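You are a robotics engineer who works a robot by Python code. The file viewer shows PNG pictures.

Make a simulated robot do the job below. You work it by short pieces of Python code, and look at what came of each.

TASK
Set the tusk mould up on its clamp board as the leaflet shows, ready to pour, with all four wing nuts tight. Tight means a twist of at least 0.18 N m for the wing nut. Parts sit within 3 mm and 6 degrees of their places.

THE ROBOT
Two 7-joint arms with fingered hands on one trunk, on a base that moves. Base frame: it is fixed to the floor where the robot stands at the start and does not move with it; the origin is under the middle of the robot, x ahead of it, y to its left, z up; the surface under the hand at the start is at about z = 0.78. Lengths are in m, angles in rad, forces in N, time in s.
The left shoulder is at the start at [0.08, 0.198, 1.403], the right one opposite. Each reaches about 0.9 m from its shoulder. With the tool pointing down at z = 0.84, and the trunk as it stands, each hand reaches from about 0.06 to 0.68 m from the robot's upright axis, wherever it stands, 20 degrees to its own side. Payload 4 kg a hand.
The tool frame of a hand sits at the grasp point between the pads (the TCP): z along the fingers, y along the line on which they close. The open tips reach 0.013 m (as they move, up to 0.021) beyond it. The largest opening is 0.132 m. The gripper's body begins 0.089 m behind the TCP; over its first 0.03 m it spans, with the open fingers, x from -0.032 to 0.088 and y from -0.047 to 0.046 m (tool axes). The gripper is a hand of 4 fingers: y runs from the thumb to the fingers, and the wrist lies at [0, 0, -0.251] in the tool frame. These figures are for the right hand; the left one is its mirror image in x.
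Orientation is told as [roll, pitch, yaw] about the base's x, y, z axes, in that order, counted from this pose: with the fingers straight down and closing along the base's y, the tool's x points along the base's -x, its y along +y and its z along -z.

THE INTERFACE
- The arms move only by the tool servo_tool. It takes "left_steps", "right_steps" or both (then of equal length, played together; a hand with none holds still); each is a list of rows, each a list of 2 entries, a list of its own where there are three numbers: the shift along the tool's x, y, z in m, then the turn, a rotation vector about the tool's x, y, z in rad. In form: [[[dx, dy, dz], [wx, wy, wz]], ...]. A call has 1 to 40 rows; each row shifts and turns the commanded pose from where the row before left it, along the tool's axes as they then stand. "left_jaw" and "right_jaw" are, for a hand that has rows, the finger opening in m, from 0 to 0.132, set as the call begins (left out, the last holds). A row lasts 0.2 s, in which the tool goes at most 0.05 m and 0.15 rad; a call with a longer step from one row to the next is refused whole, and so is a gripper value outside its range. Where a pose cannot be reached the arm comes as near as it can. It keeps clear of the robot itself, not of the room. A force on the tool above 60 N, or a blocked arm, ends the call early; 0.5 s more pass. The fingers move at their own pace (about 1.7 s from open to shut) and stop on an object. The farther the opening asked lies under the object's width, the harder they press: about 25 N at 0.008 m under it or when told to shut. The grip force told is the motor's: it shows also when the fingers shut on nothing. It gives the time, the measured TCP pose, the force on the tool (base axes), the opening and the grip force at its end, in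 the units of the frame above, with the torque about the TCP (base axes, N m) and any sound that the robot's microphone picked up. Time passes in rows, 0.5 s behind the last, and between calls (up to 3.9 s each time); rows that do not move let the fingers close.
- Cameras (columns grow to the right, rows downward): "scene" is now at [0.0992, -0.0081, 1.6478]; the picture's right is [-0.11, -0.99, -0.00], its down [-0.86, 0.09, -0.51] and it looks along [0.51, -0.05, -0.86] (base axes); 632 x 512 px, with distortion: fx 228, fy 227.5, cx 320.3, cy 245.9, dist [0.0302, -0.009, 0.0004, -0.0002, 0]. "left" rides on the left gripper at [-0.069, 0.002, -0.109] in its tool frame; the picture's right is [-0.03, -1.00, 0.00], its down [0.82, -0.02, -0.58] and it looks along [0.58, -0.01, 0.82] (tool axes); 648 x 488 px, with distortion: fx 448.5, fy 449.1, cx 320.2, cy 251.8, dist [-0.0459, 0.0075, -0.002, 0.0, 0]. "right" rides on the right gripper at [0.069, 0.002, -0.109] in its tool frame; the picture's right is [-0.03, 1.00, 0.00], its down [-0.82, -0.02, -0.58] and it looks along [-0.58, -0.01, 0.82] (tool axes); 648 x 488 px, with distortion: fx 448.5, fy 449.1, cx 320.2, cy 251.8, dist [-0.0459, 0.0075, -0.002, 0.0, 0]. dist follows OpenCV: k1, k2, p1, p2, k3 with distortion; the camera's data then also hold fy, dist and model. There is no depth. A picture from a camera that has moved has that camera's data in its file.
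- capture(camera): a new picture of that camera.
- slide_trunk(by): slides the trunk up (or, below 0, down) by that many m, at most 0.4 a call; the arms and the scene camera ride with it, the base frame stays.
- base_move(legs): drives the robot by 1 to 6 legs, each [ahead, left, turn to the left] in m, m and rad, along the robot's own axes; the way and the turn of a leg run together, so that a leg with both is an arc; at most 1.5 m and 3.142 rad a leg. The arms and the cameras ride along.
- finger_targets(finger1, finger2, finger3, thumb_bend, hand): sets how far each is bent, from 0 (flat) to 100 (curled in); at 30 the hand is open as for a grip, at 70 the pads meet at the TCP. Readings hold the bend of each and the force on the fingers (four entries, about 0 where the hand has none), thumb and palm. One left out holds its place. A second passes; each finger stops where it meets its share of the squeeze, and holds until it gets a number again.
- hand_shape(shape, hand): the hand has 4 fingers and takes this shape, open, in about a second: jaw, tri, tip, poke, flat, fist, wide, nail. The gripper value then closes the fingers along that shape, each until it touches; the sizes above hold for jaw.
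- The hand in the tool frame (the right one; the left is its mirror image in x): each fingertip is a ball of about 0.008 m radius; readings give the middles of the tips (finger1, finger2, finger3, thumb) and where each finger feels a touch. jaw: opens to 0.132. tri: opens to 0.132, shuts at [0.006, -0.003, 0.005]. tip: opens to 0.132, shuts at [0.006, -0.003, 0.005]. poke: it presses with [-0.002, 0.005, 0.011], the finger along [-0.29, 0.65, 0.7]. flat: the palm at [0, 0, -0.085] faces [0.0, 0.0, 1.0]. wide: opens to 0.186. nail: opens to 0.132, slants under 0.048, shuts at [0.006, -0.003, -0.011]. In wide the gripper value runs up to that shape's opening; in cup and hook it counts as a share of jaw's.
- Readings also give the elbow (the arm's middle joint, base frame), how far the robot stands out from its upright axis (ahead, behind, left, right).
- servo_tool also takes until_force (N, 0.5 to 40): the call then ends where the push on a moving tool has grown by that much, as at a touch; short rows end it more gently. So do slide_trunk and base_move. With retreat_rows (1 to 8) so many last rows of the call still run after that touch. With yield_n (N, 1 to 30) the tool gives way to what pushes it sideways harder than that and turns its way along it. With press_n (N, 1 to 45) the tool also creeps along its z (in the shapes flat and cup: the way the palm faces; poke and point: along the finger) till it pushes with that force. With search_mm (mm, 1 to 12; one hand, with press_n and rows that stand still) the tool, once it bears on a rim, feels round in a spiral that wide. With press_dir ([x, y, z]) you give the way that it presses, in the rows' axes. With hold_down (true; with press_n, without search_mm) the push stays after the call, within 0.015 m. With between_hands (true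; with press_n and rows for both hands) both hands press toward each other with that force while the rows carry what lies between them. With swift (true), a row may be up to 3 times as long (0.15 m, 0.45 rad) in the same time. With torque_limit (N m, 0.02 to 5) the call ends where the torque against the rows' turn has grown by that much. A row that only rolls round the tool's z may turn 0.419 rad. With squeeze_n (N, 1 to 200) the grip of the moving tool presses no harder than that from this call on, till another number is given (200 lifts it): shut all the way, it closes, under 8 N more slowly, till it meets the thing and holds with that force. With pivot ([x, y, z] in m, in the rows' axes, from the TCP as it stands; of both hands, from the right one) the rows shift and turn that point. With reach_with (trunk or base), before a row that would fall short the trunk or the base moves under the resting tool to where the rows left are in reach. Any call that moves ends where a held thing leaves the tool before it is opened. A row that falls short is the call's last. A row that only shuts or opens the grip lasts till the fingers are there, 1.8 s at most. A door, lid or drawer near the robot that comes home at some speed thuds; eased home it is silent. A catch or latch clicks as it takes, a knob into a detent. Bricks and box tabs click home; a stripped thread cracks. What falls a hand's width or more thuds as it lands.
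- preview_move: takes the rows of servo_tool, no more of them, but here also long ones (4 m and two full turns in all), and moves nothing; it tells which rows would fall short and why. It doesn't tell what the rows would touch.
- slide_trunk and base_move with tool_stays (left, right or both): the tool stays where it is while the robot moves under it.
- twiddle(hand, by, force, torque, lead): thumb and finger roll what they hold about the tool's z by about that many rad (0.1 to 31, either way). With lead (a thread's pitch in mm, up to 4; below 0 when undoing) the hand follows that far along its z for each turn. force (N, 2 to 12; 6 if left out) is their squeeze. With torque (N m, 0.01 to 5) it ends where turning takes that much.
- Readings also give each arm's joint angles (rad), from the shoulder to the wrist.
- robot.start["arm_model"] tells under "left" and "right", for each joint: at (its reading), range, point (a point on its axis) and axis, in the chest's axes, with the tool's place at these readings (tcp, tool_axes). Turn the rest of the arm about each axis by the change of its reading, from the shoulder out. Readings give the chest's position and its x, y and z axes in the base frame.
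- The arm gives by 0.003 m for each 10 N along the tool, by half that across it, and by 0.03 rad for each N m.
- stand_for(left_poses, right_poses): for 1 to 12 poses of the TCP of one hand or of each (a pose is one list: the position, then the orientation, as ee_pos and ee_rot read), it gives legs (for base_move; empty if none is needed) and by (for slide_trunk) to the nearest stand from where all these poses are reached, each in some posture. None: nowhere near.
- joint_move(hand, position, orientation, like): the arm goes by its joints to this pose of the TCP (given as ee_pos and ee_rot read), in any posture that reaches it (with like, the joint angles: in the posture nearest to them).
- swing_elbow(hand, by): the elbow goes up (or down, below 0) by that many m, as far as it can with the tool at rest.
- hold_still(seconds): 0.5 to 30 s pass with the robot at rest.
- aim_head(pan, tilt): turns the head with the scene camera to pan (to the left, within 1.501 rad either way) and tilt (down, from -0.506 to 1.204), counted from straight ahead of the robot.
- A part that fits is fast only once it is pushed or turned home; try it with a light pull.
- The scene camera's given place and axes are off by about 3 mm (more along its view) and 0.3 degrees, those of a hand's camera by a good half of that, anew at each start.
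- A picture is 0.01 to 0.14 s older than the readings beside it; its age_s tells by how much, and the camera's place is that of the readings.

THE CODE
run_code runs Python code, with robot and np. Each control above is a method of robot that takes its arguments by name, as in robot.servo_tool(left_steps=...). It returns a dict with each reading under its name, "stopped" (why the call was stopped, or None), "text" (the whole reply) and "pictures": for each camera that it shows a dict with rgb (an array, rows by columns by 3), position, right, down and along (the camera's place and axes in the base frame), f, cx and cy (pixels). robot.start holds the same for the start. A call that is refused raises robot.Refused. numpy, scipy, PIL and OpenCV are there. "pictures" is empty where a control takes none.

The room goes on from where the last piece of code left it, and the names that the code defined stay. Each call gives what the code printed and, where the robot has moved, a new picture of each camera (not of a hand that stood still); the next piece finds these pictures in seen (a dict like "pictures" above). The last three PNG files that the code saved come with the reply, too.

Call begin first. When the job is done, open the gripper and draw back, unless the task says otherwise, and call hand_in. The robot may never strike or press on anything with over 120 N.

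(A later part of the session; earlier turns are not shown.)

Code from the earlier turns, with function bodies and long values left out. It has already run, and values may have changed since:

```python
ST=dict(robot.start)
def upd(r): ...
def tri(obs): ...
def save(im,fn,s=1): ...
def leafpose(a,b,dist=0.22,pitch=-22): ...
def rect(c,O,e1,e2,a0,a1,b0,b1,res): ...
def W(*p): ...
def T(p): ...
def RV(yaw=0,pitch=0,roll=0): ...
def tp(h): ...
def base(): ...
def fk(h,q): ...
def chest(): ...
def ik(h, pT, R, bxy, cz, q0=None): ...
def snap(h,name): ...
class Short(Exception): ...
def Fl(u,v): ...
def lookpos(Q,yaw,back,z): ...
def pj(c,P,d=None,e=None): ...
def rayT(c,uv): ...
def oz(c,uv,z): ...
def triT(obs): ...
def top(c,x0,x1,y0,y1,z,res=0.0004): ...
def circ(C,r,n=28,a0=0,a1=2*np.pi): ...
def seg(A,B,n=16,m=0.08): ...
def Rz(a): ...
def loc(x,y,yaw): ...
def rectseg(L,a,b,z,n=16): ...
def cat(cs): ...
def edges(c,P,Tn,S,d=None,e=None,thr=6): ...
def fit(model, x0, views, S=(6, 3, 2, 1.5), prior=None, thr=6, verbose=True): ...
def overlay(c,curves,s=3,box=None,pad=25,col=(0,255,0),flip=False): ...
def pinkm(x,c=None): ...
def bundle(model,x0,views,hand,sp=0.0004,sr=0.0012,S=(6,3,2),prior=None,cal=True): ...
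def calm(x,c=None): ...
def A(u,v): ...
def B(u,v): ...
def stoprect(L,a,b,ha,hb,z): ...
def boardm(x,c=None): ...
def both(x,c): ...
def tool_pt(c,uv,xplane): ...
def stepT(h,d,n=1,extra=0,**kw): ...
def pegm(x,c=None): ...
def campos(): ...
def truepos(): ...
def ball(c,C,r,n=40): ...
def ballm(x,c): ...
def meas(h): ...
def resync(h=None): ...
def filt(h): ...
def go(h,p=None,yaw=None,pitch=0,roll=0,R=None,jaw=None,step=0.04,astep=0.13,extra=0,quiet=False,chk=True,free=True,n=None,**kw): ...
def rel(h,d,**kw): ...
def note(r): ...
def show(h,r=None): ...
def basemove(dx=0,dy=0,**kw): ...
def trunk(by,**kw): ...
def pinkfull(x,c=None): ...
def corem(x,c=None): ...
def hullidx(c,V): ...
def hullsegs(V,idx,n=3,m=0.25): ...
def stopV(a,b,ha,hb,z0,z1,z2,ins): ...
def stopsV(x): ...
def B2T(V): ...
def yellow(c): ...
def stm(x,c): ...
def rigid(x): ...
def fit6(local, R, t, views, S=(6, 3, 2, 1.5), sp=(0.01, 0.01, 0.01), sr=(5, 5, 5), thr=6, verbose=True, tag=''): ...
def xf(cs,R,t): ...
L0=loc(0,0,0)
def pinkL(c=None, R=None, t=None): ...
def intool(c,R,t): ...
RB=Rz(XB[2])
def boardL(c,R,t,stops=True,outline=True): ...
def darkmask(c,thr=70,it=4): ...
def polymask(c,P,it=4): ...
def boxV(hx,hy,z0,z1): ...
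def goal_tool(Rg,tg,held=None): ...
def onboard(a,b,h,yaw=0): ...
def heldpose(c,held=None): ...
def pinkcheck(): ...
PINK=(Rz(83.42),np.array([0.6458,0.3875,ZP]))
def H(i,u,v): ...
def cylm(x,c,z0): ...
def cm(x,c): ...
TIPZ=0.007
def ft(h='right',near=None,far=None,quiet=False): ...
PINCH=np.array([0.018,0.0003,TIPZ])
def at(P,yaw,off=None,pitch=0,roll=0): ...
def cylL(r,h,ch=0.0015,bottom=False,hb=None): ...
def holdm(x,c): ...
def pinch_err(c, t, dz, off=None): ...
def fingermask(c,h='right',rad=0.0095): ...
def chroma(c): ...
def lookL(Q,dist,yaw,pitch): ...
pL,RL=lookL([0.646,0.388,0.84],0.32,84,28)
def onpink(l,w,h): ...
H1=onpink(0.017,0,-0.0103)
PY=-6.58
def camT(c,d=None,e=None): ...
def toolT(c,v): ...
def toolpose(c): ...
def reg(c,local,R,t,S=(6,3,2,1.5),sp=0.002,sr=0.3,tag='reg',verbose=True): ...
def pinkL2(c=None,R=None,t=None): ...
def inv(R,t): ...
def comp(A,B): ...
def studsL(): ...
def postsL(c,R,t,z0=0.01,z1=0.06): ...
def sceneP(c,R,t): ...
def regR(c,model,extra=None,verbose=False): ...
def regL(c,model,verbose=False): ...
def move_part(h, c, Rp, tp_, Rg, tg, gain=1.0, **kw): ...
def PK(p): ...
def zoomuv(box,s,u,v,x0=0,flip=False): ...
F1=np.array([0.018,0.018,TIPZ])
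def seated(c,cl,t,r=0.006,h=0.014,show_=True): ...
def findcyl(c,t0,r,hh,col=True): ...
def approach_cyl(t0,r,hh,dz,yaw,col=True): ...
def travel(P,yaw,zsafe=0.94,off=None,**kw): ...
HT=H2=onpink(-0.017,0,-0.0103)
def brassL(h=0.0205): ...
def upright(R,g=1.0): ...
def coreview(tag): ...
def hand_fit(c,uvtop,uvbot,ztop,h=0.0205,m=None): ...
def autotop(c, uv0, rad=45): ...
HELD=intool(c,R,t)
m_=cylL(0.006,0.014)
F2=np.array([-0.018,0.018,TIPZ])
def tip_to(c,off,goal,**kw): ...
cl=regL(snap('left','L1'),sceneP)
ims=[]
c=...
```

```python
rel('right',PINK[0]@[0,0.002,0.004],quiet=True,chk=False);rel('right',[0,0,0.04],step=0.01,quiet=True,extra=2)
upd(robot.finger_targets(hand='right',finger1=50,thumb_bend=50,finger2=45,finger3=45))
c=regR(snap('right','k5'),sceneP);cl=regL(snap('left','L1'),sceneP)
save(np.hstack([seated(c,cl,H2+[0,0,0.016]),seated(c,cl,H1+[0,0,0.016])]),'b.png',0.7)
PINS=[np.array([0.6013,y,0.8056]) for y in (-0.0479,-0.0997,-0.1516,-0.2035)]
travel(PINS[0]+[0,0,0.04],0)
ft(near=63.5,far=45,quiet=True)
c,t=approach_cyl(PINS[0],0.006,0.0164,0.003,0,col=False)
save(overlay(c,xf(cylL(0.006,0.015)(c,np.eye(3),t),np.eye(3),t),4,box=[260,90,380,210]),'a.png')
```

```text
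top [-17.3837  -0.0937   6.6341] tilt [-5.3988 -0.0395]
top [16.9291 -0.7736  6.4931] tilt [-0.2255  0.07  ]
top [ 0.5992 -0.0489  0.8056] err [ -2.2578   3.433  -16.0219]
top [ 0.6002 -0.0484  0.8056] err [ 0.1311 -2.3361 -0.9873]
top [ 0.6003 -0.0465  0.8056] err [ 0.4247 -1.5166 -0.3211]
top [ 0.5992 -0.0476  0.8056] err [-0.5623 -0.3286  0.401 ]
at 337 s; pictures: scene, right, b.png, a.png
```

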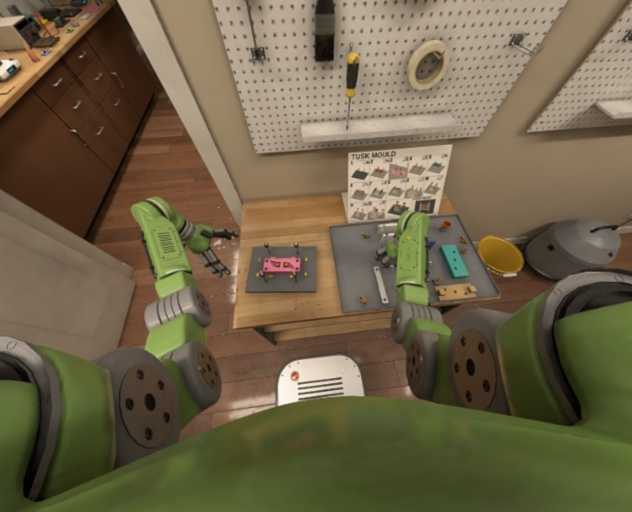

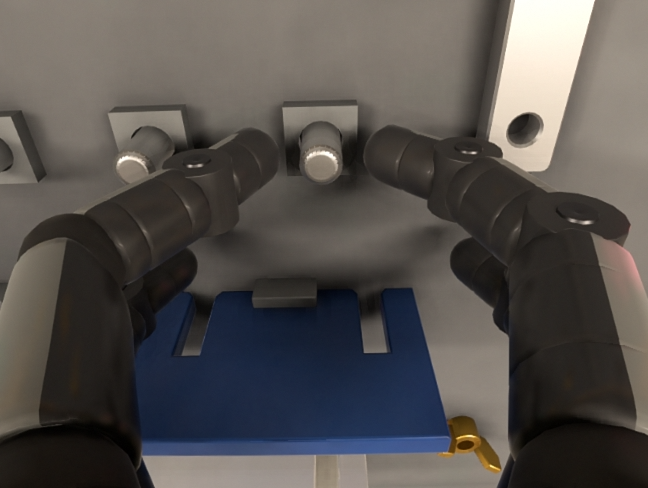

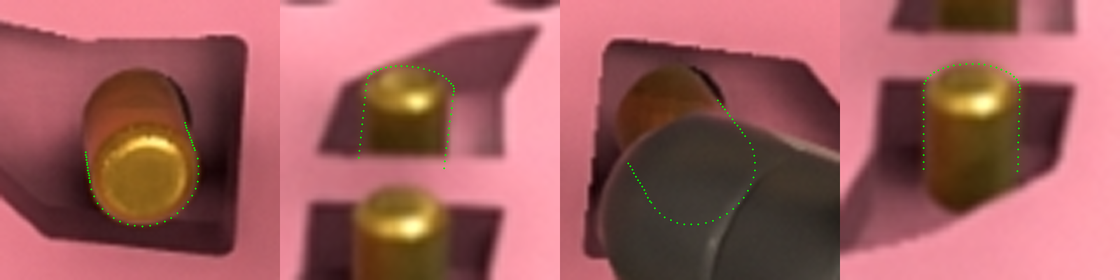

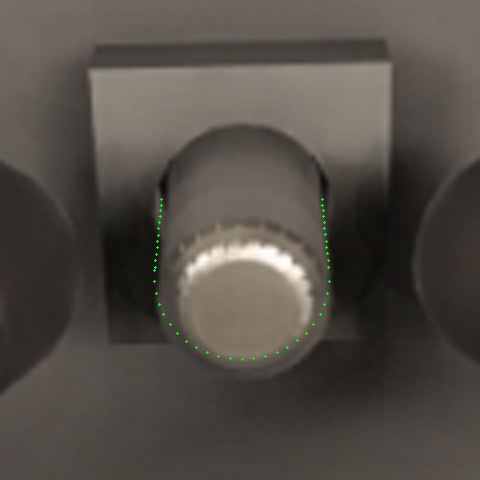

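```python
def steelL(h=0.0225,bottom=True):
    def f(c,R,t):
        cs=cylL(0.006,h,bottom=True)(c,R,t)
        if c['hand']=='left': return [cs[0],cs[1],cs[3]]
        o=R.T@(camT(c)[0]-t);a=np.arctan2(o[1],o[0])
        return [cs[0],cs[1],cs[2],circ([0,0,0],0.0045,16,a+1.0,a+2*np.pi-1.0)]+([cs[3]] if bottom else [])
    return f
def findcyl(c,t0,r,hh,col=True):
    c['mask']=fingermask(c)
    if col:
        R,t=fit6(cylL(r,hh-0.001),np.eye(3),t0,[chroma(c)],S=(12,6,3,2),sp=(0.002,0.002,0.00002),sr=(0.01,0.01,0.01),thr=3,verbose=False)
    else:
        R,t=fit6(lambda c,R,t:rectseg(L0,0.011,0.011,-hh,16)[:],np.eye(3),t0,[c],S=(10,5,3),sp=(0.002,0.002,0.00002),sr=(0.01,0.01,0.1),thr=5,verbose=False) if False else (np.eye(3),np.array(t0))
        best=None
        for dx in (-0.0015,0,0.0015):
            for dy in (-0.002,0,0.002):
                m=steelL(hh-0.001,False);R,t=fit6(m,np.eye(3),np.array(t0)+[dx,dy,0],[c],S=(3,2),sp=(0.002,0.002,0.00002),sr=(0.01,0.01,0.01),thr=3,verbose=False)
                s=inliers(m,R,t,c)
                if best is None or s>best[0]: best=(s,t)
        t=best[1]
    return t
def inliers(m,R,t,c,tol=0.6):
    P,Tn=cat(xf(m(c,R,t),R,t));q,n,ok=edges(c,P,Tn,1.5,thr=3);return int((ok&(abs(((pj(c,P)-q)*n).sum(1))<tol)).sum())
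t=findcyl(c,PINS[0],0.006,0.0164,False);print(t,pinch_err(c,t,0.003)*1000)
def pinch_lift(dz,m,levels=(66,67.2,67.7),col=False):
    global HELD
    for b in levels: ft(near=b,quiet=True)
    print(ST['right_bend'],ST['right_finger forces'])
    rel('right',[0,0,0.015],step=0.003,quiet=True);rel('right',[0,0,0.04],step=0.012,extra=2)
    assert ST['right_finger forces'][0]>0.4
    c=snap('right','k3');c['mask']=fingermask(c,rad=0.0078);ym=(ST['right_fingertips'][0][1]+ST['right_fingertips'][3][1])/2
    best=None
    for dx in (-0.001,0,0.001):
        for dy in (-0.001,0,0.001):
            R,t=fit6(m,np.eye(3),toolT(c,PINCH+[dx,ym+dy,-dz]),[c],S=(3,2,1.5),sp=(0.001,0.001,0.0002),sr=(2,2,0.01),thr=3,verbose=False);s=inliers(m,R,t,c)
            if best is None or s>best[0]: best=(s,R,t)
    s,R,t=best;HELD=intool(c,R,t);print('held',HELD[1]*1000,'tilt',np.degrees(R[:2,2]),'inl',s)
    return overlay(c,xf(m(c,R,t),R,t),5,box=[280,95,370,195])
save(pinch_lift(0.003,steelL()),'a.png')
```

```text
[ 0.6008 -0.0474  0.8056] [ 0.9795 -0.1921  0.401 ]
[67.0, 45.0, 45.0, 67.0] [0.2, 0.1, 0.1, 0.0, 0.2, 0.1]
r t=342 [ 0.6199 -0.0474  0.8644] [ 0.1 -0.1 -0.1] F [-0.1 -0.1  0.4] M [ 0.05 -0.02 -0.03] w 0.0113 g 0.0 [0.0, 0.0, 0.1, 0.1] 
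Traceback (most recent call last):
  File "code68", line 40, in <module>
    save(pinch_lift(0.003,steelL()),'a.png')
         ~~~~~~~~~~^^^^^^^^^^^^^^^^
  File "code68", line 31, in pinch_lift
    assert ST['right_finger forces'][0]>0.4
           ^^^^^^^^^^^^^^^^^^^^^^^^^^^^^^^^
AssertionError
at 342 s; pictures: scene, right
```

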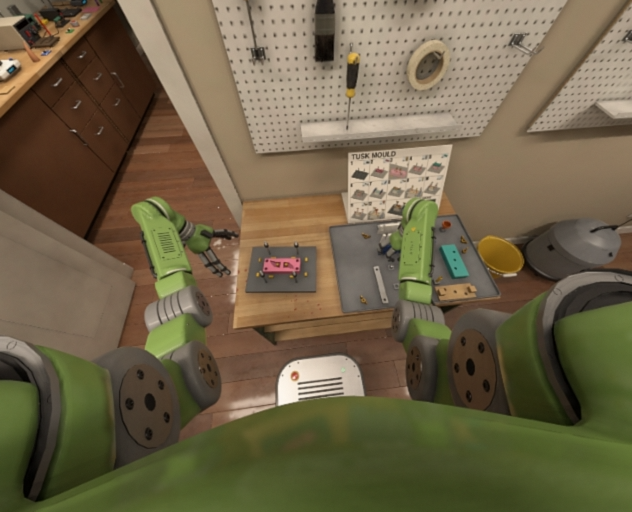

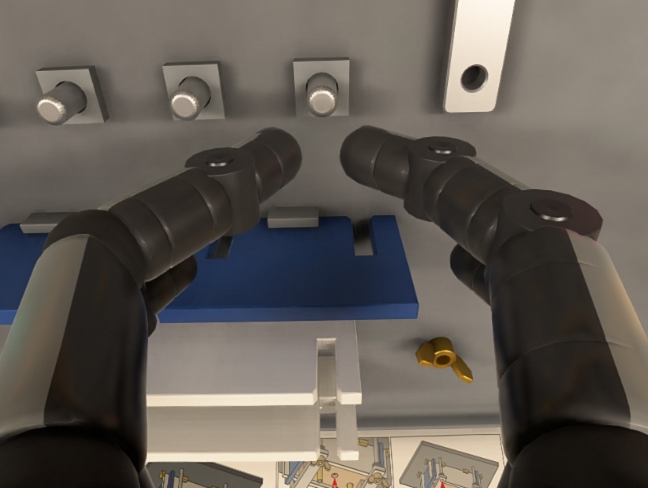

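```python
def pinch(b0=67.3,fmin=1.4,bias=0.3,db=0.3):
    ft(near=b0-1.3,quiet=True);b=b0
    for i in range(8):
        r=upd(robot.finger_targets(hand='right',finger1=b+bias,thumb_bend=b-bias));f=r['right_finger forces'];print(round(b,1),r['right_bend'],f[0],f[4],r['right_fingertips'][0][1],r['right_fingertips'][3][1])
        if min(f[0],f[4])>=fmin: return
        b+=db
    raise Short('no grip')
def pinch_lift(dz,m,b0=67.3,up=0.015):
    global HELD
    pinch(b0)
    rel('right',[0,0,up],step=0.003,quiet=True);rel('right',[0,0,0.04],step=0.012,extra=2)
    assert ST['right_finger forces'][0]>0.4
    c=snap('right','k3');c['mask']=fingermask(c,rad=0.0078);ym=(ST['right_fingertips'][0][1]+ST['right_fingertips'][3][1])/2
    best=None
    for dx in (-0.001,0,0.001):
        for dy in (-0.001,0,0.001):
            R,t=fit6(m,np.eye(3),toolT(c,PINCH+[dx,ym+dy,-dz]),[c],S=(3,2,1.5),sp=(0.001,0.001,0.0002),sr=(2,2,0.01),thr=3,verbose=False);s=inliers(m,R,t,c)
            if best is None or s>best[0]: best=(s,R,t)
    s,R,t=best;HELD=intool(c,R,t);print('held',HELD[1]*1000,'tilt',np.degrees(R[:2,2]),'inl',s)
    return overlay(c,xf(m(c,R,t),R,t),5,box=[280,95,370,195])
ft(near=63.5,quiet=True)
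c,t=approach_cyl(PINS[0],0.006,0.0164,0.003,0,col=False)
save(pinch_lift(0.003,steelL()),'a.png')
```

```text
top [ 0.6009 -0.0481  0.8056] err [  0.1232   2.1121 -14.16  ]
top [ 0.6019 -0.0471  0.8056] err [-0.2071  0.2518 -0.0596]
67.3 [67.0, 45.0, 45.0, 67.0] 0.9 0.9 0.0132 -0.0128
67.6 [65.0, 45.0, 45.0, 69.0] 0.4 0.9 0.0151 -0.0112
67.9 [68.0, 45.0, 45.0, 67.0] 0.5 0.3 0.0105 -0.0158
68.2 [69.0, 45.0, 45.0, 68.0] 1.0 0.9 0.0103 -0.0136
68.5 [68.0, 45.0, 45.0, 69.0] 0.0 0.0 0.0122 -0.0109
68.8 [69.0, 45.0, 45.0, 69.0] 0.1 0.1 0.0103 -0.0109
69.1 [69.0, 45.0, 45.0, 69.0] 0.1 0.2 0.0103 -0.0109
69.4 [69.0, 45.0, 45.0, 69.0] 0.3 0.3 0.0103 -0.0094
Traceback (most recent call last):
  File "code69", line 24, in <module>
    save(pinch_lift(0.003,steelL()),'a.png')
         ~~~~~~~~~~^^^^^^^^^^^^^^^^
  File "code69", line 11, in pinch_lift
    pinch(b0)
    ~~~~~^^^^
  File "code69", line 8, in pinch
    raise Short('no grip')
Short: no grip
at 355 s; pictures: scene, right
```

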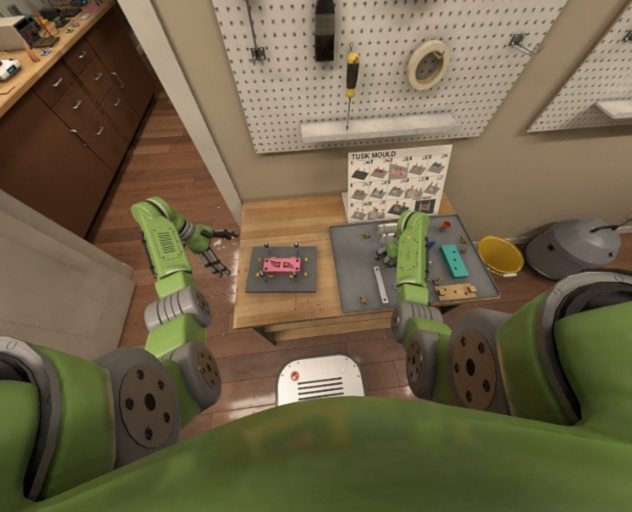

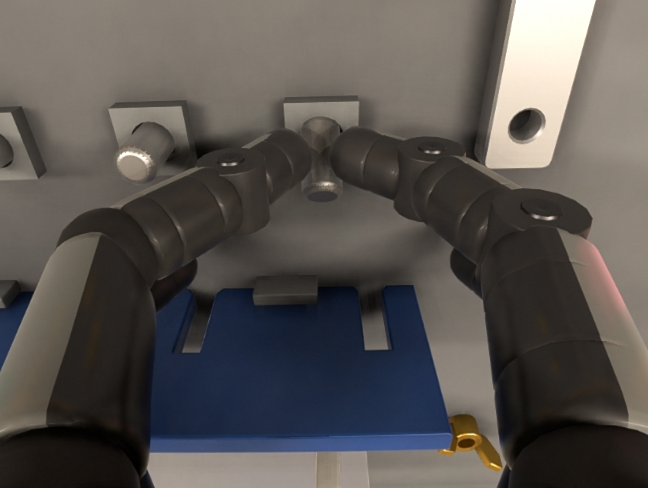

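```python
ft(near=62);rel('right',[0,0,0.016],step=0.004,extra=3,quiet=True)
c=snap('right','k');t=PINS[0];m=steelL(0.015,False)
save(overlay(c,xf(m(c,np.eye(3),t),np.eye(3),t),5,box=[270,80,380,190]),'a.png')
```

```text
bend [62.0, 45.0, 45.0, 61.0] F [0.0, 0.0, 0.0, 0.0, 0.0, 0.0] tips y [0.0201, 0.049, -0.0488, -0.0214] z [0.0057, 0.0051, 0.0044, 0.0051] None
at 357 s; pictures: scene, right, a.png
```

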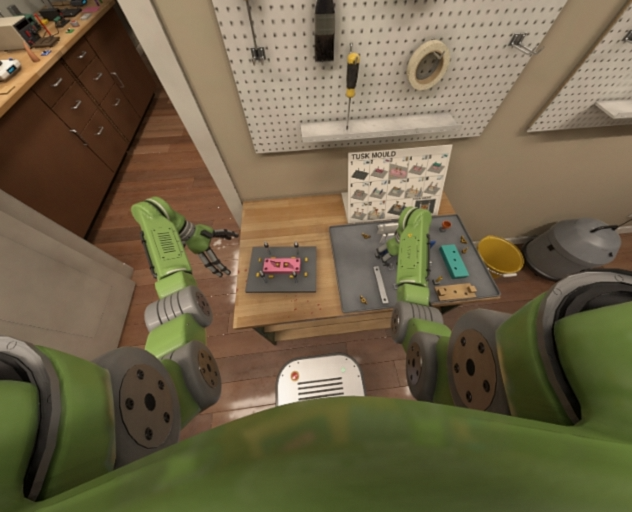

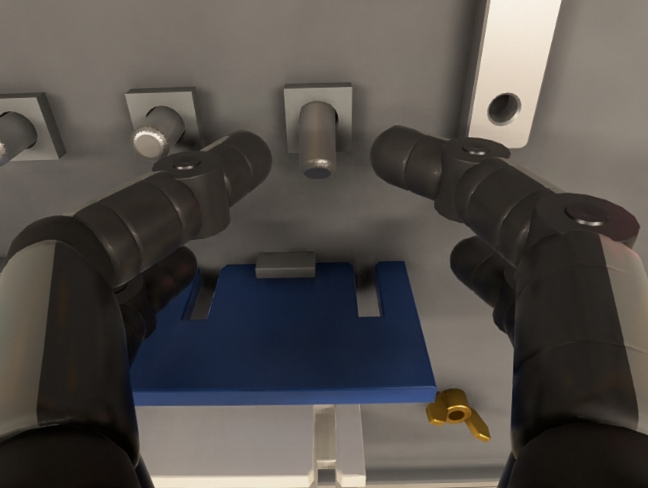

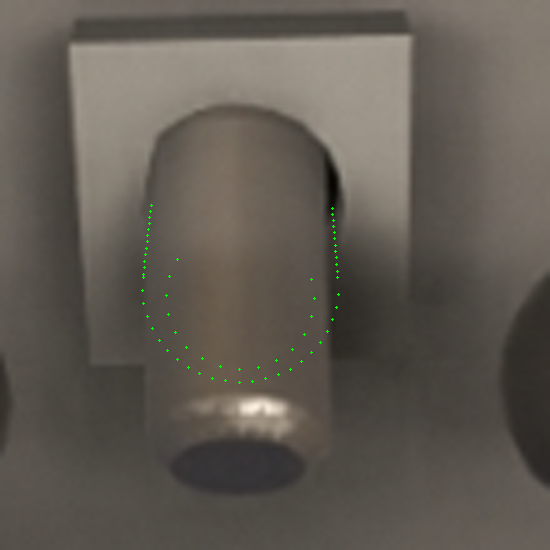

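```python
FAR=np.array([-0.018,0.0003,TIPZ])
t=findcyl(c,PINS[1],0.006,0.0164,False);print(t)
rel('right',[0,0,0.012],quiet=True)
ft(near=58,far=68.8)
go('right',**at([0.631,-0.0479,0.83],0,off=FAR),quiet=True,extra=1)
go('right',**at([0.631,-0.0479,0.8005],0,off=FAR),step=0.003,until_force=3.5,extra=2)
ims=[]
for X in (0.618,0.614,0.612):
    go('right',**at([X,-0.0479,0.8005],0,off=FAR),step=0.001,until_force=3.5,extra=2,chk=False)
    c=snap('right','k');t=PINS[0];u2,v2=pj(c,t)[0].astype(int);ims.append(overlay(c,xf(m(c,np.eye(3),t),np.eye(3),t),4,box=[u2-50,v2-65,u2+50,v2+45]))
save(np.hstack(ims),'a.png')
```

```text
[ 0.6019 -0.1003  0.8056]
bend [57.0, 59.0, 58.0, 57.0] F [0.1, 0.1, 0.0, 0.0, 0.0, 0.1] tips y [0.0309, 0.0249, -0.0268, -0.03] z [0.0047, 0.0065, 0.0072, 0.0053] None
r t=363 [ 0.6127 -0.0465  0.8067] [ 0.1 -0.1  0. ] F [ 0.2 -0.1 -0.1] M [0.03 0.01 0.  ] w 0.0441 g 0.0 [0.0, 0.1, 0.0, 0.0] 
r t=366 [ 0.5999 -0.0477  0.8079] [ 0.1 -0.1  0. ] F [-0.8 -0.6  0. ] M [-0.01  0.06  0.01] w 0.0441 g 0.6 [0.1, 0.1, 0.1, 0.0] 
r t=367 [ 0.598  -0.0466  0.8073] [ 0.1 -0.1 -0.1] F [0.4 0.3 0.3] M [-0.02 -0.05  0.  ] w 0.0441 g 0.4 [0.1, 0.1, 0.1, 0.0] 
r t=368 [ 0.5938 -0.0482  0.8068] [ 0.1 -0.1 -0.1] F [0.1 0.9 0.5] M [ 0.   -0.01  0.02] w 0.0441 g 0.0 [0.0, 0.0, 0.0, 0.1]
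at 368 s; pictures: scene, right, a.png
```

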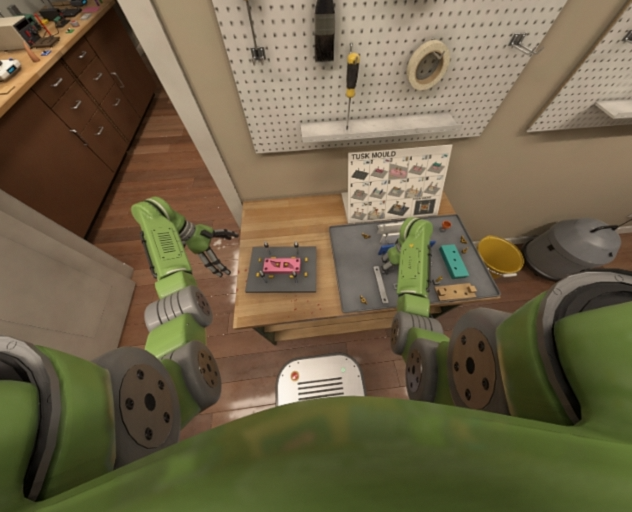

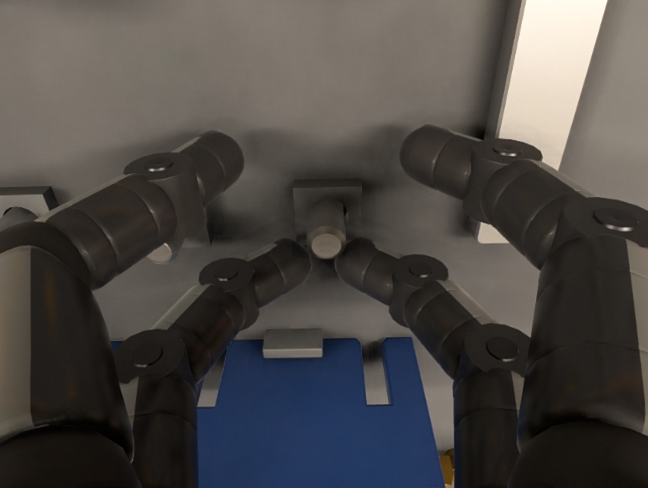

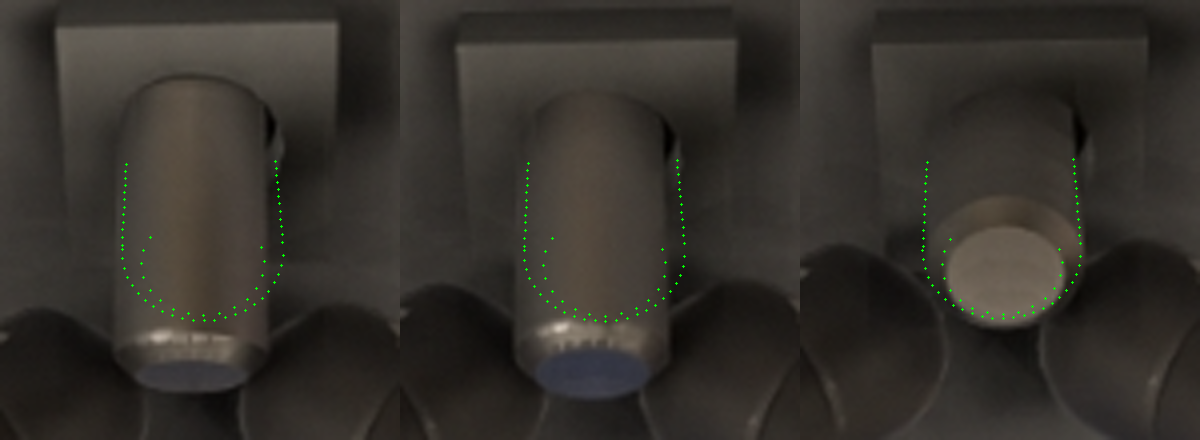

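```python
rel('right',[0.005,0,0],quiet=True);rel('right',[0,0,0.03],step=0.008,quiet=True)
go('right',jaw=0.024,extra=3,squeeze_n=5,quiet=True)
c,t=approach_cyl(PINS[0],0.006,0.0164,0.0035,0,col=False)
r=go('right',jaw=0.007,extra=6,squeeze_n=5,free=False);print(r['right_fingertips'],r.get('right_touch'))
c=snap('right','k');save(overlay(c,xf(m(c,np.eye(3),t),np.eye(3),t),5,box=[270,90,380,200]),'a.png')
```

```text
top [ 0.6005 -0.0491  0.8056] err [  0.1641   0.2155 -14.9515]
top [ 0.6014 -0.0479  0.8056] err [-0.3814 -1.0767  0.2309]
top [ 0.6008 -0.0481  0.8056] err [ 0.2281 -0.3155 -0.0814]
r t=378 [ 0.6187 -0.0475  0.8097] [ 0.1 -0.1 -0.1] F [-0.6  0.3  0.3] M [-0.01 -0.01  0.01] w 0.0082 g 4.6 [2.0, 0.0, 0.2, 1.9] 
[[0.0176, 0.0131, 0.0044], [-0.018, 0.0102, 0.0036], [-0.0187, -0.011, 0.0036], [0.0181, -0.0121, 0.0047]] [[0.0187, 0.0076, 0.0058], None, None, [0.0185, -0.005, 0.0065]]
at 378 s; pictures: scene, right, a.png
```

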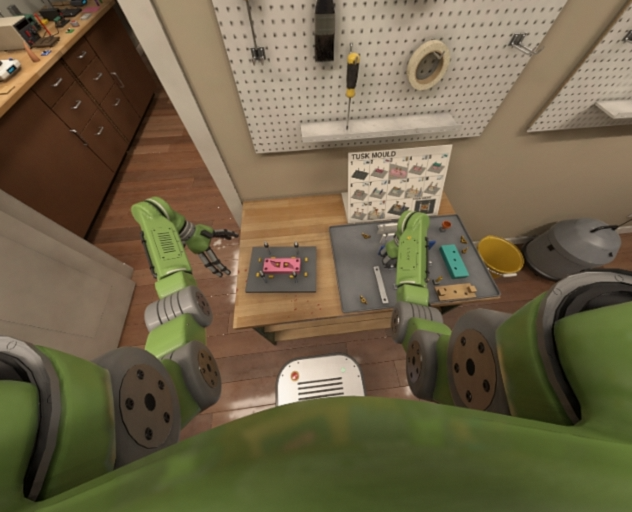

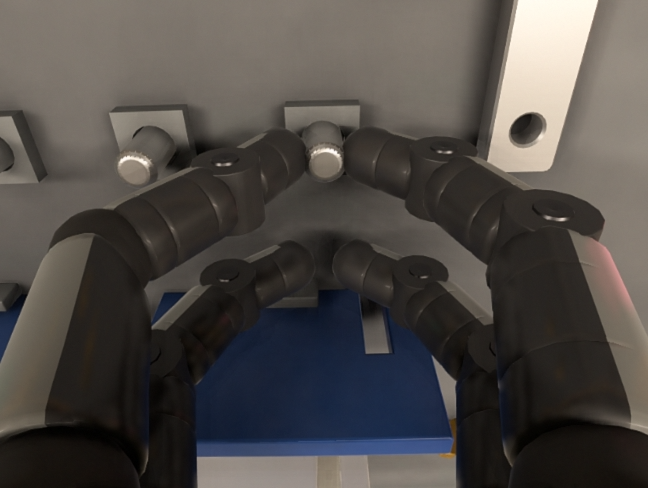

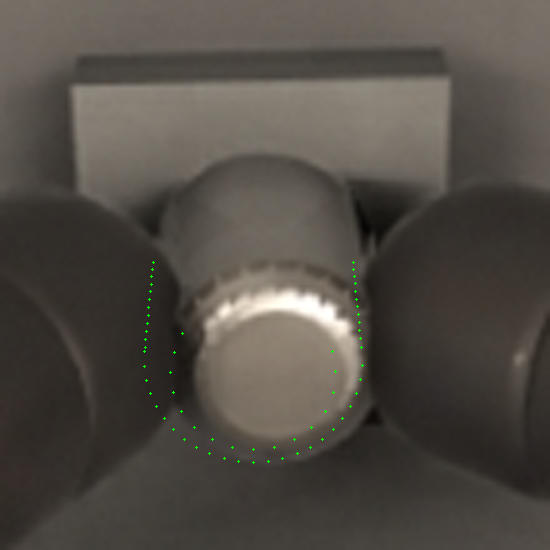

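```python
ft(far=45);r=upd(robot.hold_still(seconds=1));show('right');print(r['right_fingertips'])
def lift_measure(dz,m,up=0.015):
    global HELD
    assert ST['right_finger forces'][0]>0.8
    rel('right',[0,0,up],step=0.003,quiet=True);rel('right',[0,0,0.04],step=0.012,extra=2)
    assert ST['right_finger forces'][0]>0.4
    c=snap('right','k3');c['mask']=fingermask(c,rad=0.0078);ym=(ST['right_fingertips'][0][1]+ST['right_fingertips'][3][1])/2
    best=None
    for dx in (-0.001,0,0.001):
        for dy in (-0.001,0,0.001):
            R,t=fit6(m,np.eye(3),toolT(c,PINCH+[dx,ym+dy,-dz]),[c],S=(3,2,1.5),sp=(0.001,0.001,0.0002),sr=(2,2,0.01),thr=3,verbose=False);s=inliers(m,R,t,c)
            if best is None or s>best[0]: best=(s,R,t)
    s,R,t=best;HELD=intool(c,R,t);print('held',HELD[1]*1000,'tilt',np.degrees(R[:2,2]),'inl',s)
    return overlay(c,xf(m(c,R,t),R,t),5,box=[280,95,370,195])
save(lift_measure(0.0035,steelL()),'a.png')
```

```text
bend [67.0, 65.0, 65.0, 68.0] F [4.1, 0.1, 0.0, 0.1, 4.0, 0.0] tips y [0.0131, 0.0152, -0.016, -0.0111] z [0.0044, 0.0058, 0.006, 0.005] [[0.0192, 0.008, 0.005], None, None, [0.0178, -0.0051, 0.0063]]
r t=380 [ 0.6187 -0.0475  0.8097] [ 0.1 -0.1 -0.1] F [ 0.1 -0.8  0.9] M [-0.03  0.    0.01] w 0.0083 g 4.4 [4.0, 0.0, 0.0, 4.0] 
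[[0.0176, 0.0131, 0.0044], [-0.0182, 0.0173, 0.0054], [-0.0185, -0.0173, 0.0061], [0.0177, -0.0111, 0.005]]
r t=382 [ 0.6174 -0.047   0.8663] [ 0.1 -0.1 -0.1] F [-0.2 -1.4 -0.5] M [-0.02  0.01  0.03] w 0.0083 g 4.4 [3.9, 0.0, 0.0, 4.0] 
held [17.8739  1.1132  3.5089] tilt [-0.1264  1.0302] inl 45
at 382 s; pictures: scene, right, a.png
```

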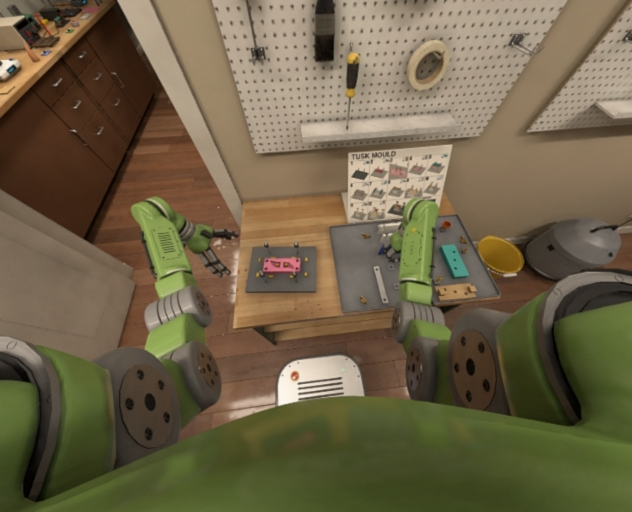

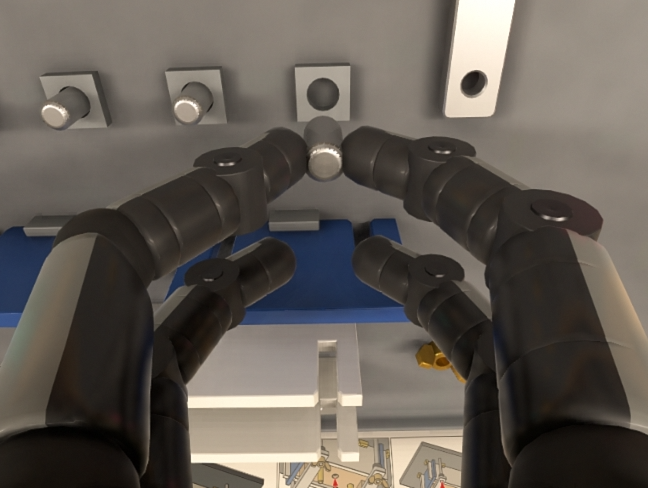

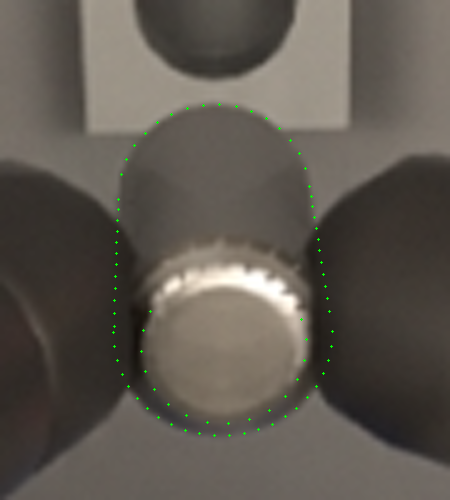

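```python
ft(far=45);r=upd(robot.hold_still(seconds=2));print(r['right_bend'],r['right_finger forces'])
ft(far=45)
```

```text
bend [67.0, 61.0, 61.0, 68.0] F [4.0, 0.1, 0.1, 0.0, 4.0, 0.0] tips y [0.0131, 0.0222, -0.023, -0.0111] z [0.0044, 0.0066, 0.0071, 0.005] [[0.0182, 0.007, 0.0054], None, None, [0.0175, -0.005, 0.0067]]
[67.0, 60.0, 60.0, 68.0] [4.0, 0.0, 0.1, 0.0, 4.0, 0.0]
bend [67.0, 56.0, 56.0, 68.0] F [4.2, 0.1, 0.0, 0.1, 4.1, 0.1] tips y [0.0131, 0.0313, -0.0313, -0.0111] z [0.0044, 0.007, 0.0072, 0.005] [[0.018, 0.0071, 0.0046], None, None, [0.0175, -0.0048, 0.0059]]
at 386 s; pictures: scene
```

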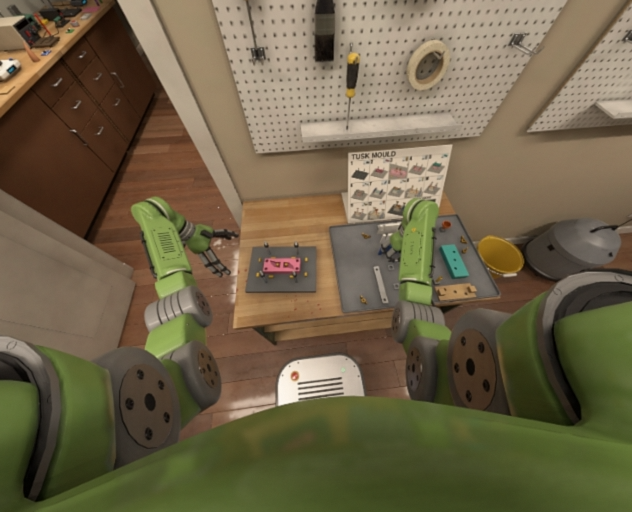

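```python
ft(far=45,quiet=True)
resync('left');go('left',pL+[0.004,0.04,0.012],R=RL,quiet=True)
PIN=steelL()
def pinview(tag,HT,m=PIN,h=0.0225,scene=None,r=0.0064):
    scene=scene or sceneP
    cl=regL(snap('left','L1'),scene);c=snap('right','k4');R,t=heldpose(c)
    c=regR(c,scene,extra=polymask(c,np.vstack([circ(t+R@[0,0,-k],0.0065)[0] for k in (0,h)]),2));c['mask']=fingermask(c,rad=0.0078)
    R,t=heldpose(c)
    R,t=fit6(m,R,t,[c],S=(2,1.5),sp=(0.0003,0.0003,0.0001),sr=(0.6,0.6,0.01),thr=3,verbose=False)
    bot=t+R@[0,0,-h];print(tag,'top-hole',(RB.T@(t-HT)*1000).round(1),'bottom-hole',(RB.T@(bot-HT)*1000).round(1),'inl',inliers(m,R,t,c))
    u,v=pj(cl,bot)[0].astype(int)
    im=np.hstack([overlay(c,xf(m(c,R,t),R,t)+[circ(HT,r,16)],4,box=[275,85,375,195]),overlay(cl,xf(m(cl,R,t),R,t)+[circ(HT,r,12)],8,box=[u-28,v-27,u+28,v+28],flip=True)])
    save(im,'a.png');return c,R,t,im
def hover_pin(HT,h=0.0225,clear=0.005,yaw=None,**k):
    yaw=PY if yaw is None else yaw
    travel(HT+[0,0,0.10],yaw,off=HELD[1])
    go('right',**at(HT+[0,0,h+0.014],yaw,off=HELD[1]),extra=2,step=0.01,quiet=True,until_force=5)
    for i in range(4):
        c,R,t,im=pinview('hover',HT,h=h,**k);bot=t+R@[0,0,-h];e=HT+[0,0,clear]-bot
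        if i>0 and abs(e[:2]).max()<0.00055 and abs(e[2])<0.0015 or i==3: break
        move_part('right',c,R,bot,upright(R) if i==0 else R,HT+[0,0,clear],gain=1 if i==0 else 0.7,step=0.004)
    return c,R,t
HP=[onpink(-0.06,-0.017,0),onpink(0.06,-0.017,0),onpink(-0.06,0.017,0),onpink(0.06,0.017,0)]
c,R,t=hover_pin(HP[0])
```

```text
hover top-hole [ 0.2 -4.6 36.6] bottom-hole [ 0.  -5.1 14.1] inl 43
hover top-hole [ 1.6 -0.3 27.1] bottom-hole [ 1.6 -0.5  4.6] inl 46
hover top-hole [ 0.6 -0.3 28.4] bottom-hole [ 0.6 -0.4  5.9] inl 47
at 399 s; pictures: scene, right, left, a.png
```

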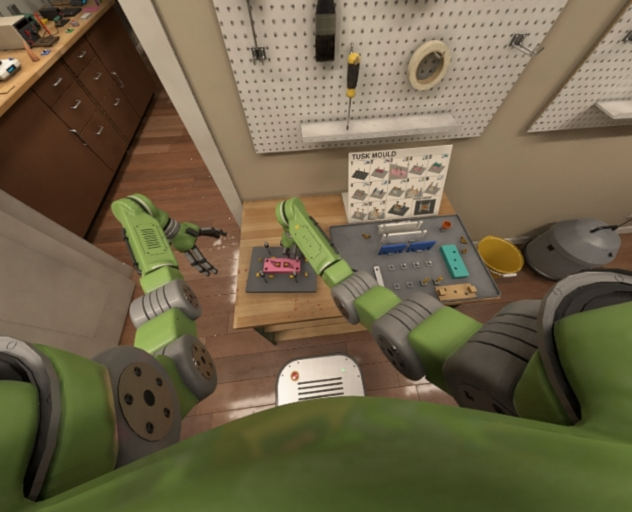

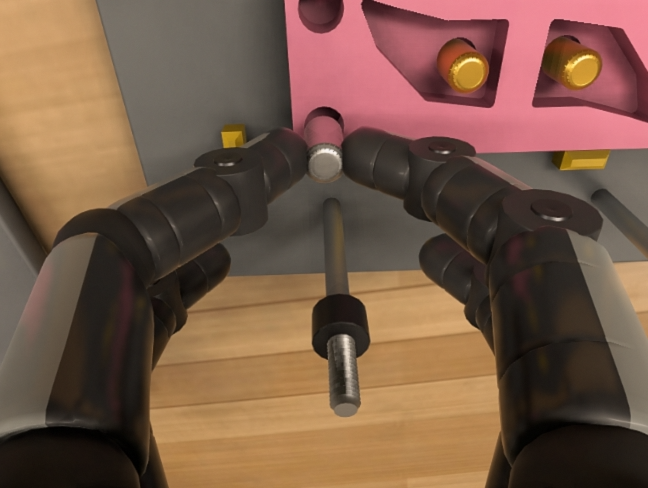

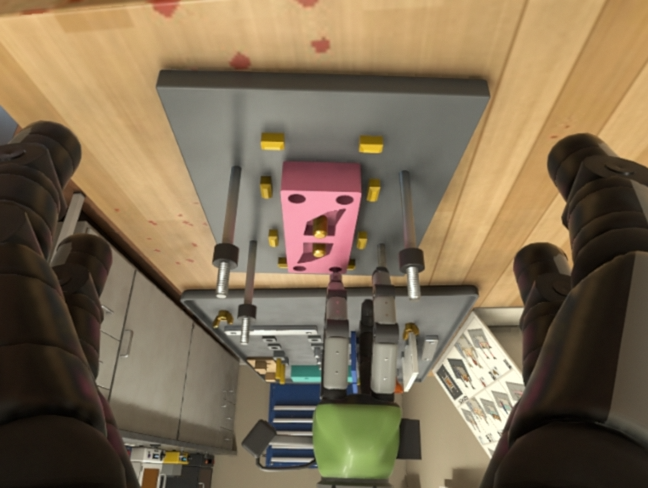

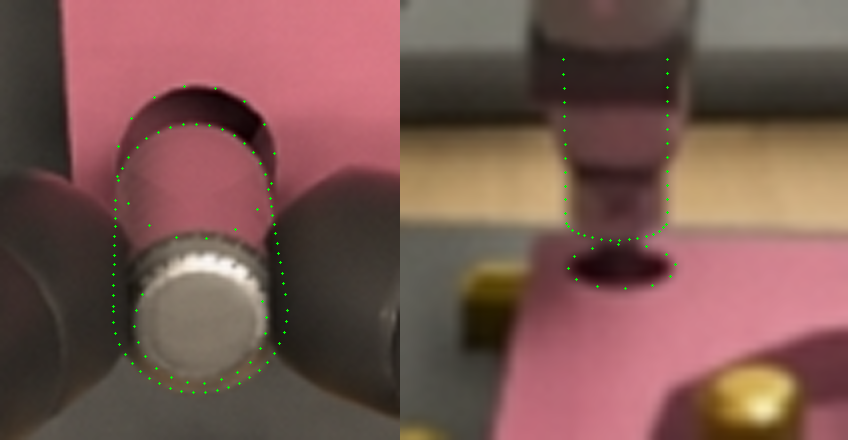

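```python
def insert_pin(c,R,t,HT,ballz=0.0115,h=0.0225,**k):
    bot=t+R@[0,0,-h];e=HT-bot;rel('right',[e[0]*0.5,e[1]*0.5,0],quiet=True)
    dz=HT[2]+ballz-toolT(c,PINCH)[2]
    r=rel('right',[0,0,dz],step=0.001,until_force=3.5,chk=False,extra=2)
    return pinview('in',HT,h=h,**k)
c,R,t,im=insert_pin(c,R,t,HP[0])
```

```text
r t=402 [0.6759 0.3226 0.8399] [ 0.9 -0.7 -6.7] F [ 1.1  0.3 -0.6] M [-0.04  0.    0.02] w 0.0082 g 4.2 [4.1, 0.0, 0.0, 4.2] 
in top-hole [ 1.   0.7 13. ] bottom-hole [ 1.4  0.5 -9.5] inl 28
at 402 s; pictures: scene, right, a.png
```

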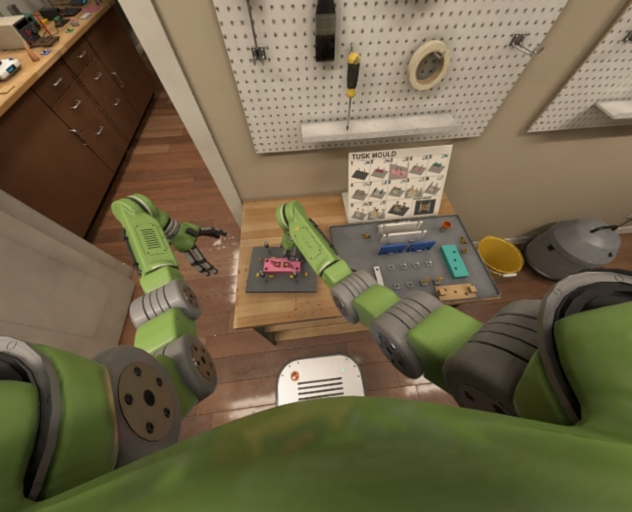

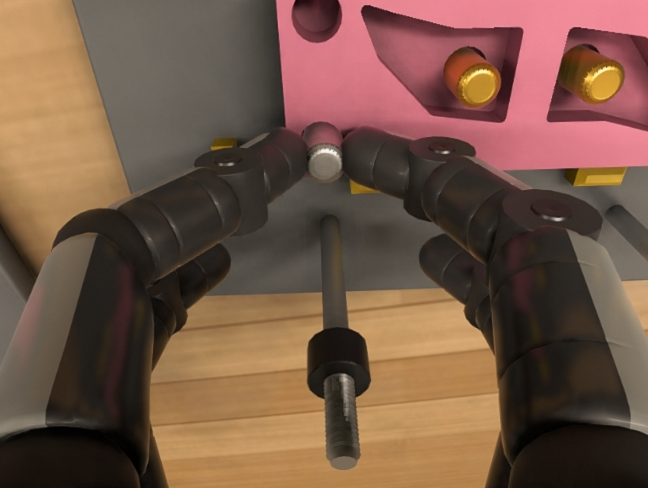

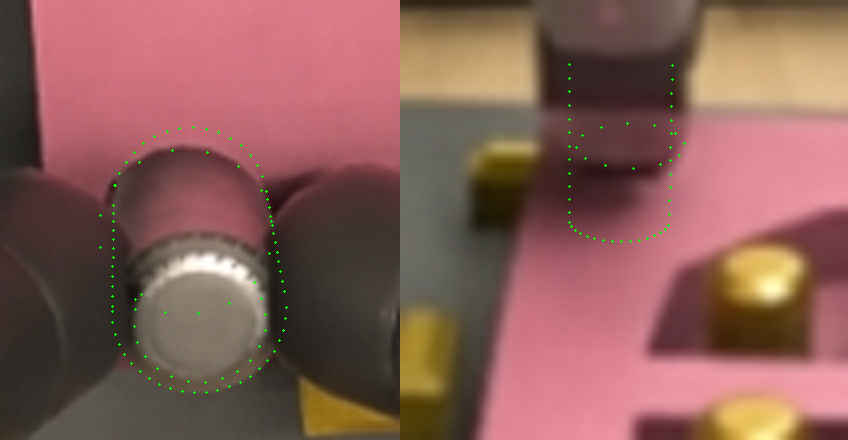

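```python
def release_near():
    ft(near=63,quiet=True)
    if max(ST['right_finger forces'])>0.5 or ST['right_bend'][0]>64.5: ft(near=63,quiet=True)
    print('released',ST['right_bend'],ST['right_finger forces'])
    rel('right',[0,0,0.012],step=0.003,quiet=True);rel('right',[0,0,0.025],step=0.008,quiet=True,extra=2)
def pin_seated(HT):
    c=regR(snap('right','k5'),sceneP);cl=regL(snap('left','L1'),sceneP);t=findcyl(c,HT+[0,0,0.010],0.006,0.010,False);m=steelL(0.009,False)
    print('pin top if 10 mm proud',PK(t).round(1))
    u,v=pj(cl,t)[0].astype(int);u2,v2=pj(c,t)[0].astype(int);v2=max(v2,45)
    return np.hstack([overlay(c,xf(m(c,np.eye(3),t),np.eye(3),t),4,box=[u2-40,v2-45,u2+40,v2+35]),overlay(cl,xf(cylL(0.006,0.01)(cl,np.eye(3),t),np.eye(3),t),8,box=[u-20,v-25,u+20,v+15],flip=True)])
def get_pin(P,yaw=0):
    travel(P+[0,0,0.04],yaw)
    go('right',jaw=0.024,extra=4,squeeze_n=5,quiet=True)
    c,t=approach_cyl(P,0.006,0.0164,0.0035,yaw,col=False)
    r=go('right',jaw=0.007,extra=6,squeeze_n=5,free=False,quiet=True);print(r['right_finger forces'],r.get('right_touch'))
    ft(far=45,quiet=True)
    im=lift_measure(0.0035,PIN)
    for i in range(3): ft(far=45,quiet=True)
    print(ST['right_bend']);return im
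release_near();save(pin_seated(HP[0]),'b.png')
save(get_pin(PINS[1]),'c.png',0.7)
c,R,t=hover_pin(HP[1])
```

```text
released [63.0, 47.0, 47.0, 63.0] [0.0, 0.1, 0.1, 0.0, 0.0, 0.0]
pin top if 10 mm proud [-59.6 -15.7  10. ]
top [ 0.6027 -0.0983  0.8056] err [ -0.744    0.6198 -14.8141]
top [ 0.6019 -0.1001  0.8056] err [ 0.5147 -0.2851  1.4374]
top [ 0.6019 -0.1001  0.8056] err [ 0.4806 -0.451   0.8996]
[2.9, 0.1, 0.0, 0.1, 3.1, 0.0] [[0.0172, 0.0056, 0.0042], None, None, [0.017, -0.006, 0.0051]]
r t=424 [ 0.6175 -0.0989  0.8636] [-0.1  0.2  0.3] F [-0.7 -0.6 -0.3] M [-0.01 -0.02  0.01] w 0.0085 g 3.8 [4.2, 0.1, 0.0, 4.1] 
held [16.5796  0.6097  3.4921] tilt [0.2662 0.3078] inl 34
[68.0, 52.0, 53.0, 68.0]
hover top-hole [ 3.2 -0.3 38.6] bottom-hole [ 2.9 -0.5 16.1] inl 38
hover top-hole [-2.5  0.4 24.6] bottom-hole [-2.2  0.4  2.1] inl 24
hover top-hole [ 0.2  0.1 27.9] bottom-hole [0.1 0.1 5.4] inl 37
at 438 s; pictures: scene, right, b.png, c.png, a.png
```

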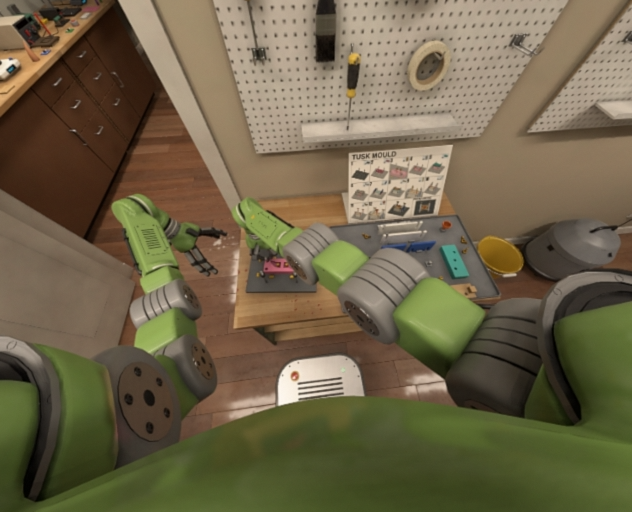

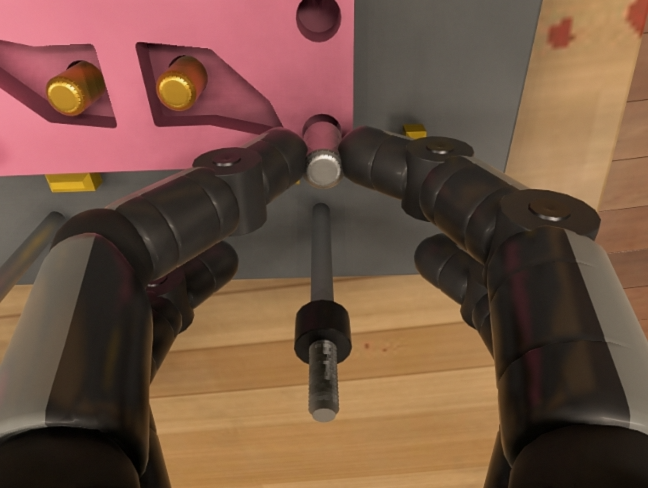

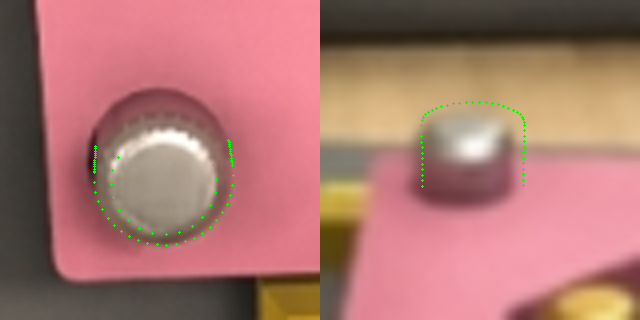

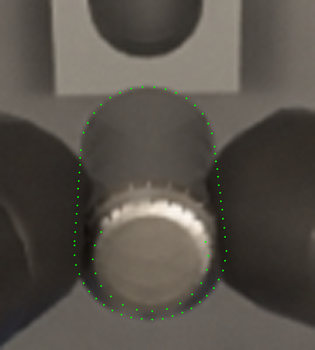

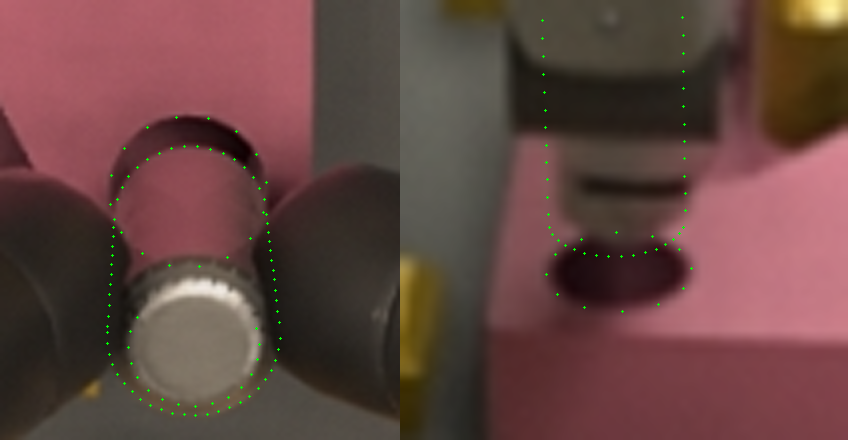

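```python
c,R,t,im=insert_pin(c,R,t,HP[1]);print(ST['right_joint angles'])
```

```text
r t=442 [0.6824 0.441  0.845 ] [ 0.4 -0.7 -6.6] F [-0.6 -0.4 -0.5] M [-0.01 -0.    0.02] w 0.0002 g 0.0 [0.0, 0.1, 0.0, 0.0] stopped in row 15 (right hand): the held thing left the tool; the commanded pose is now th
in top-hole [-3.  -1.7 17.1] bottom-hole [-2.8 -1.7 -5.4] inl 7
[-0.654, 1.119, -0.225, 0.332, 2.73, 1.428, 1.93]
at 442 s; pictures: scene, right, a.png
```

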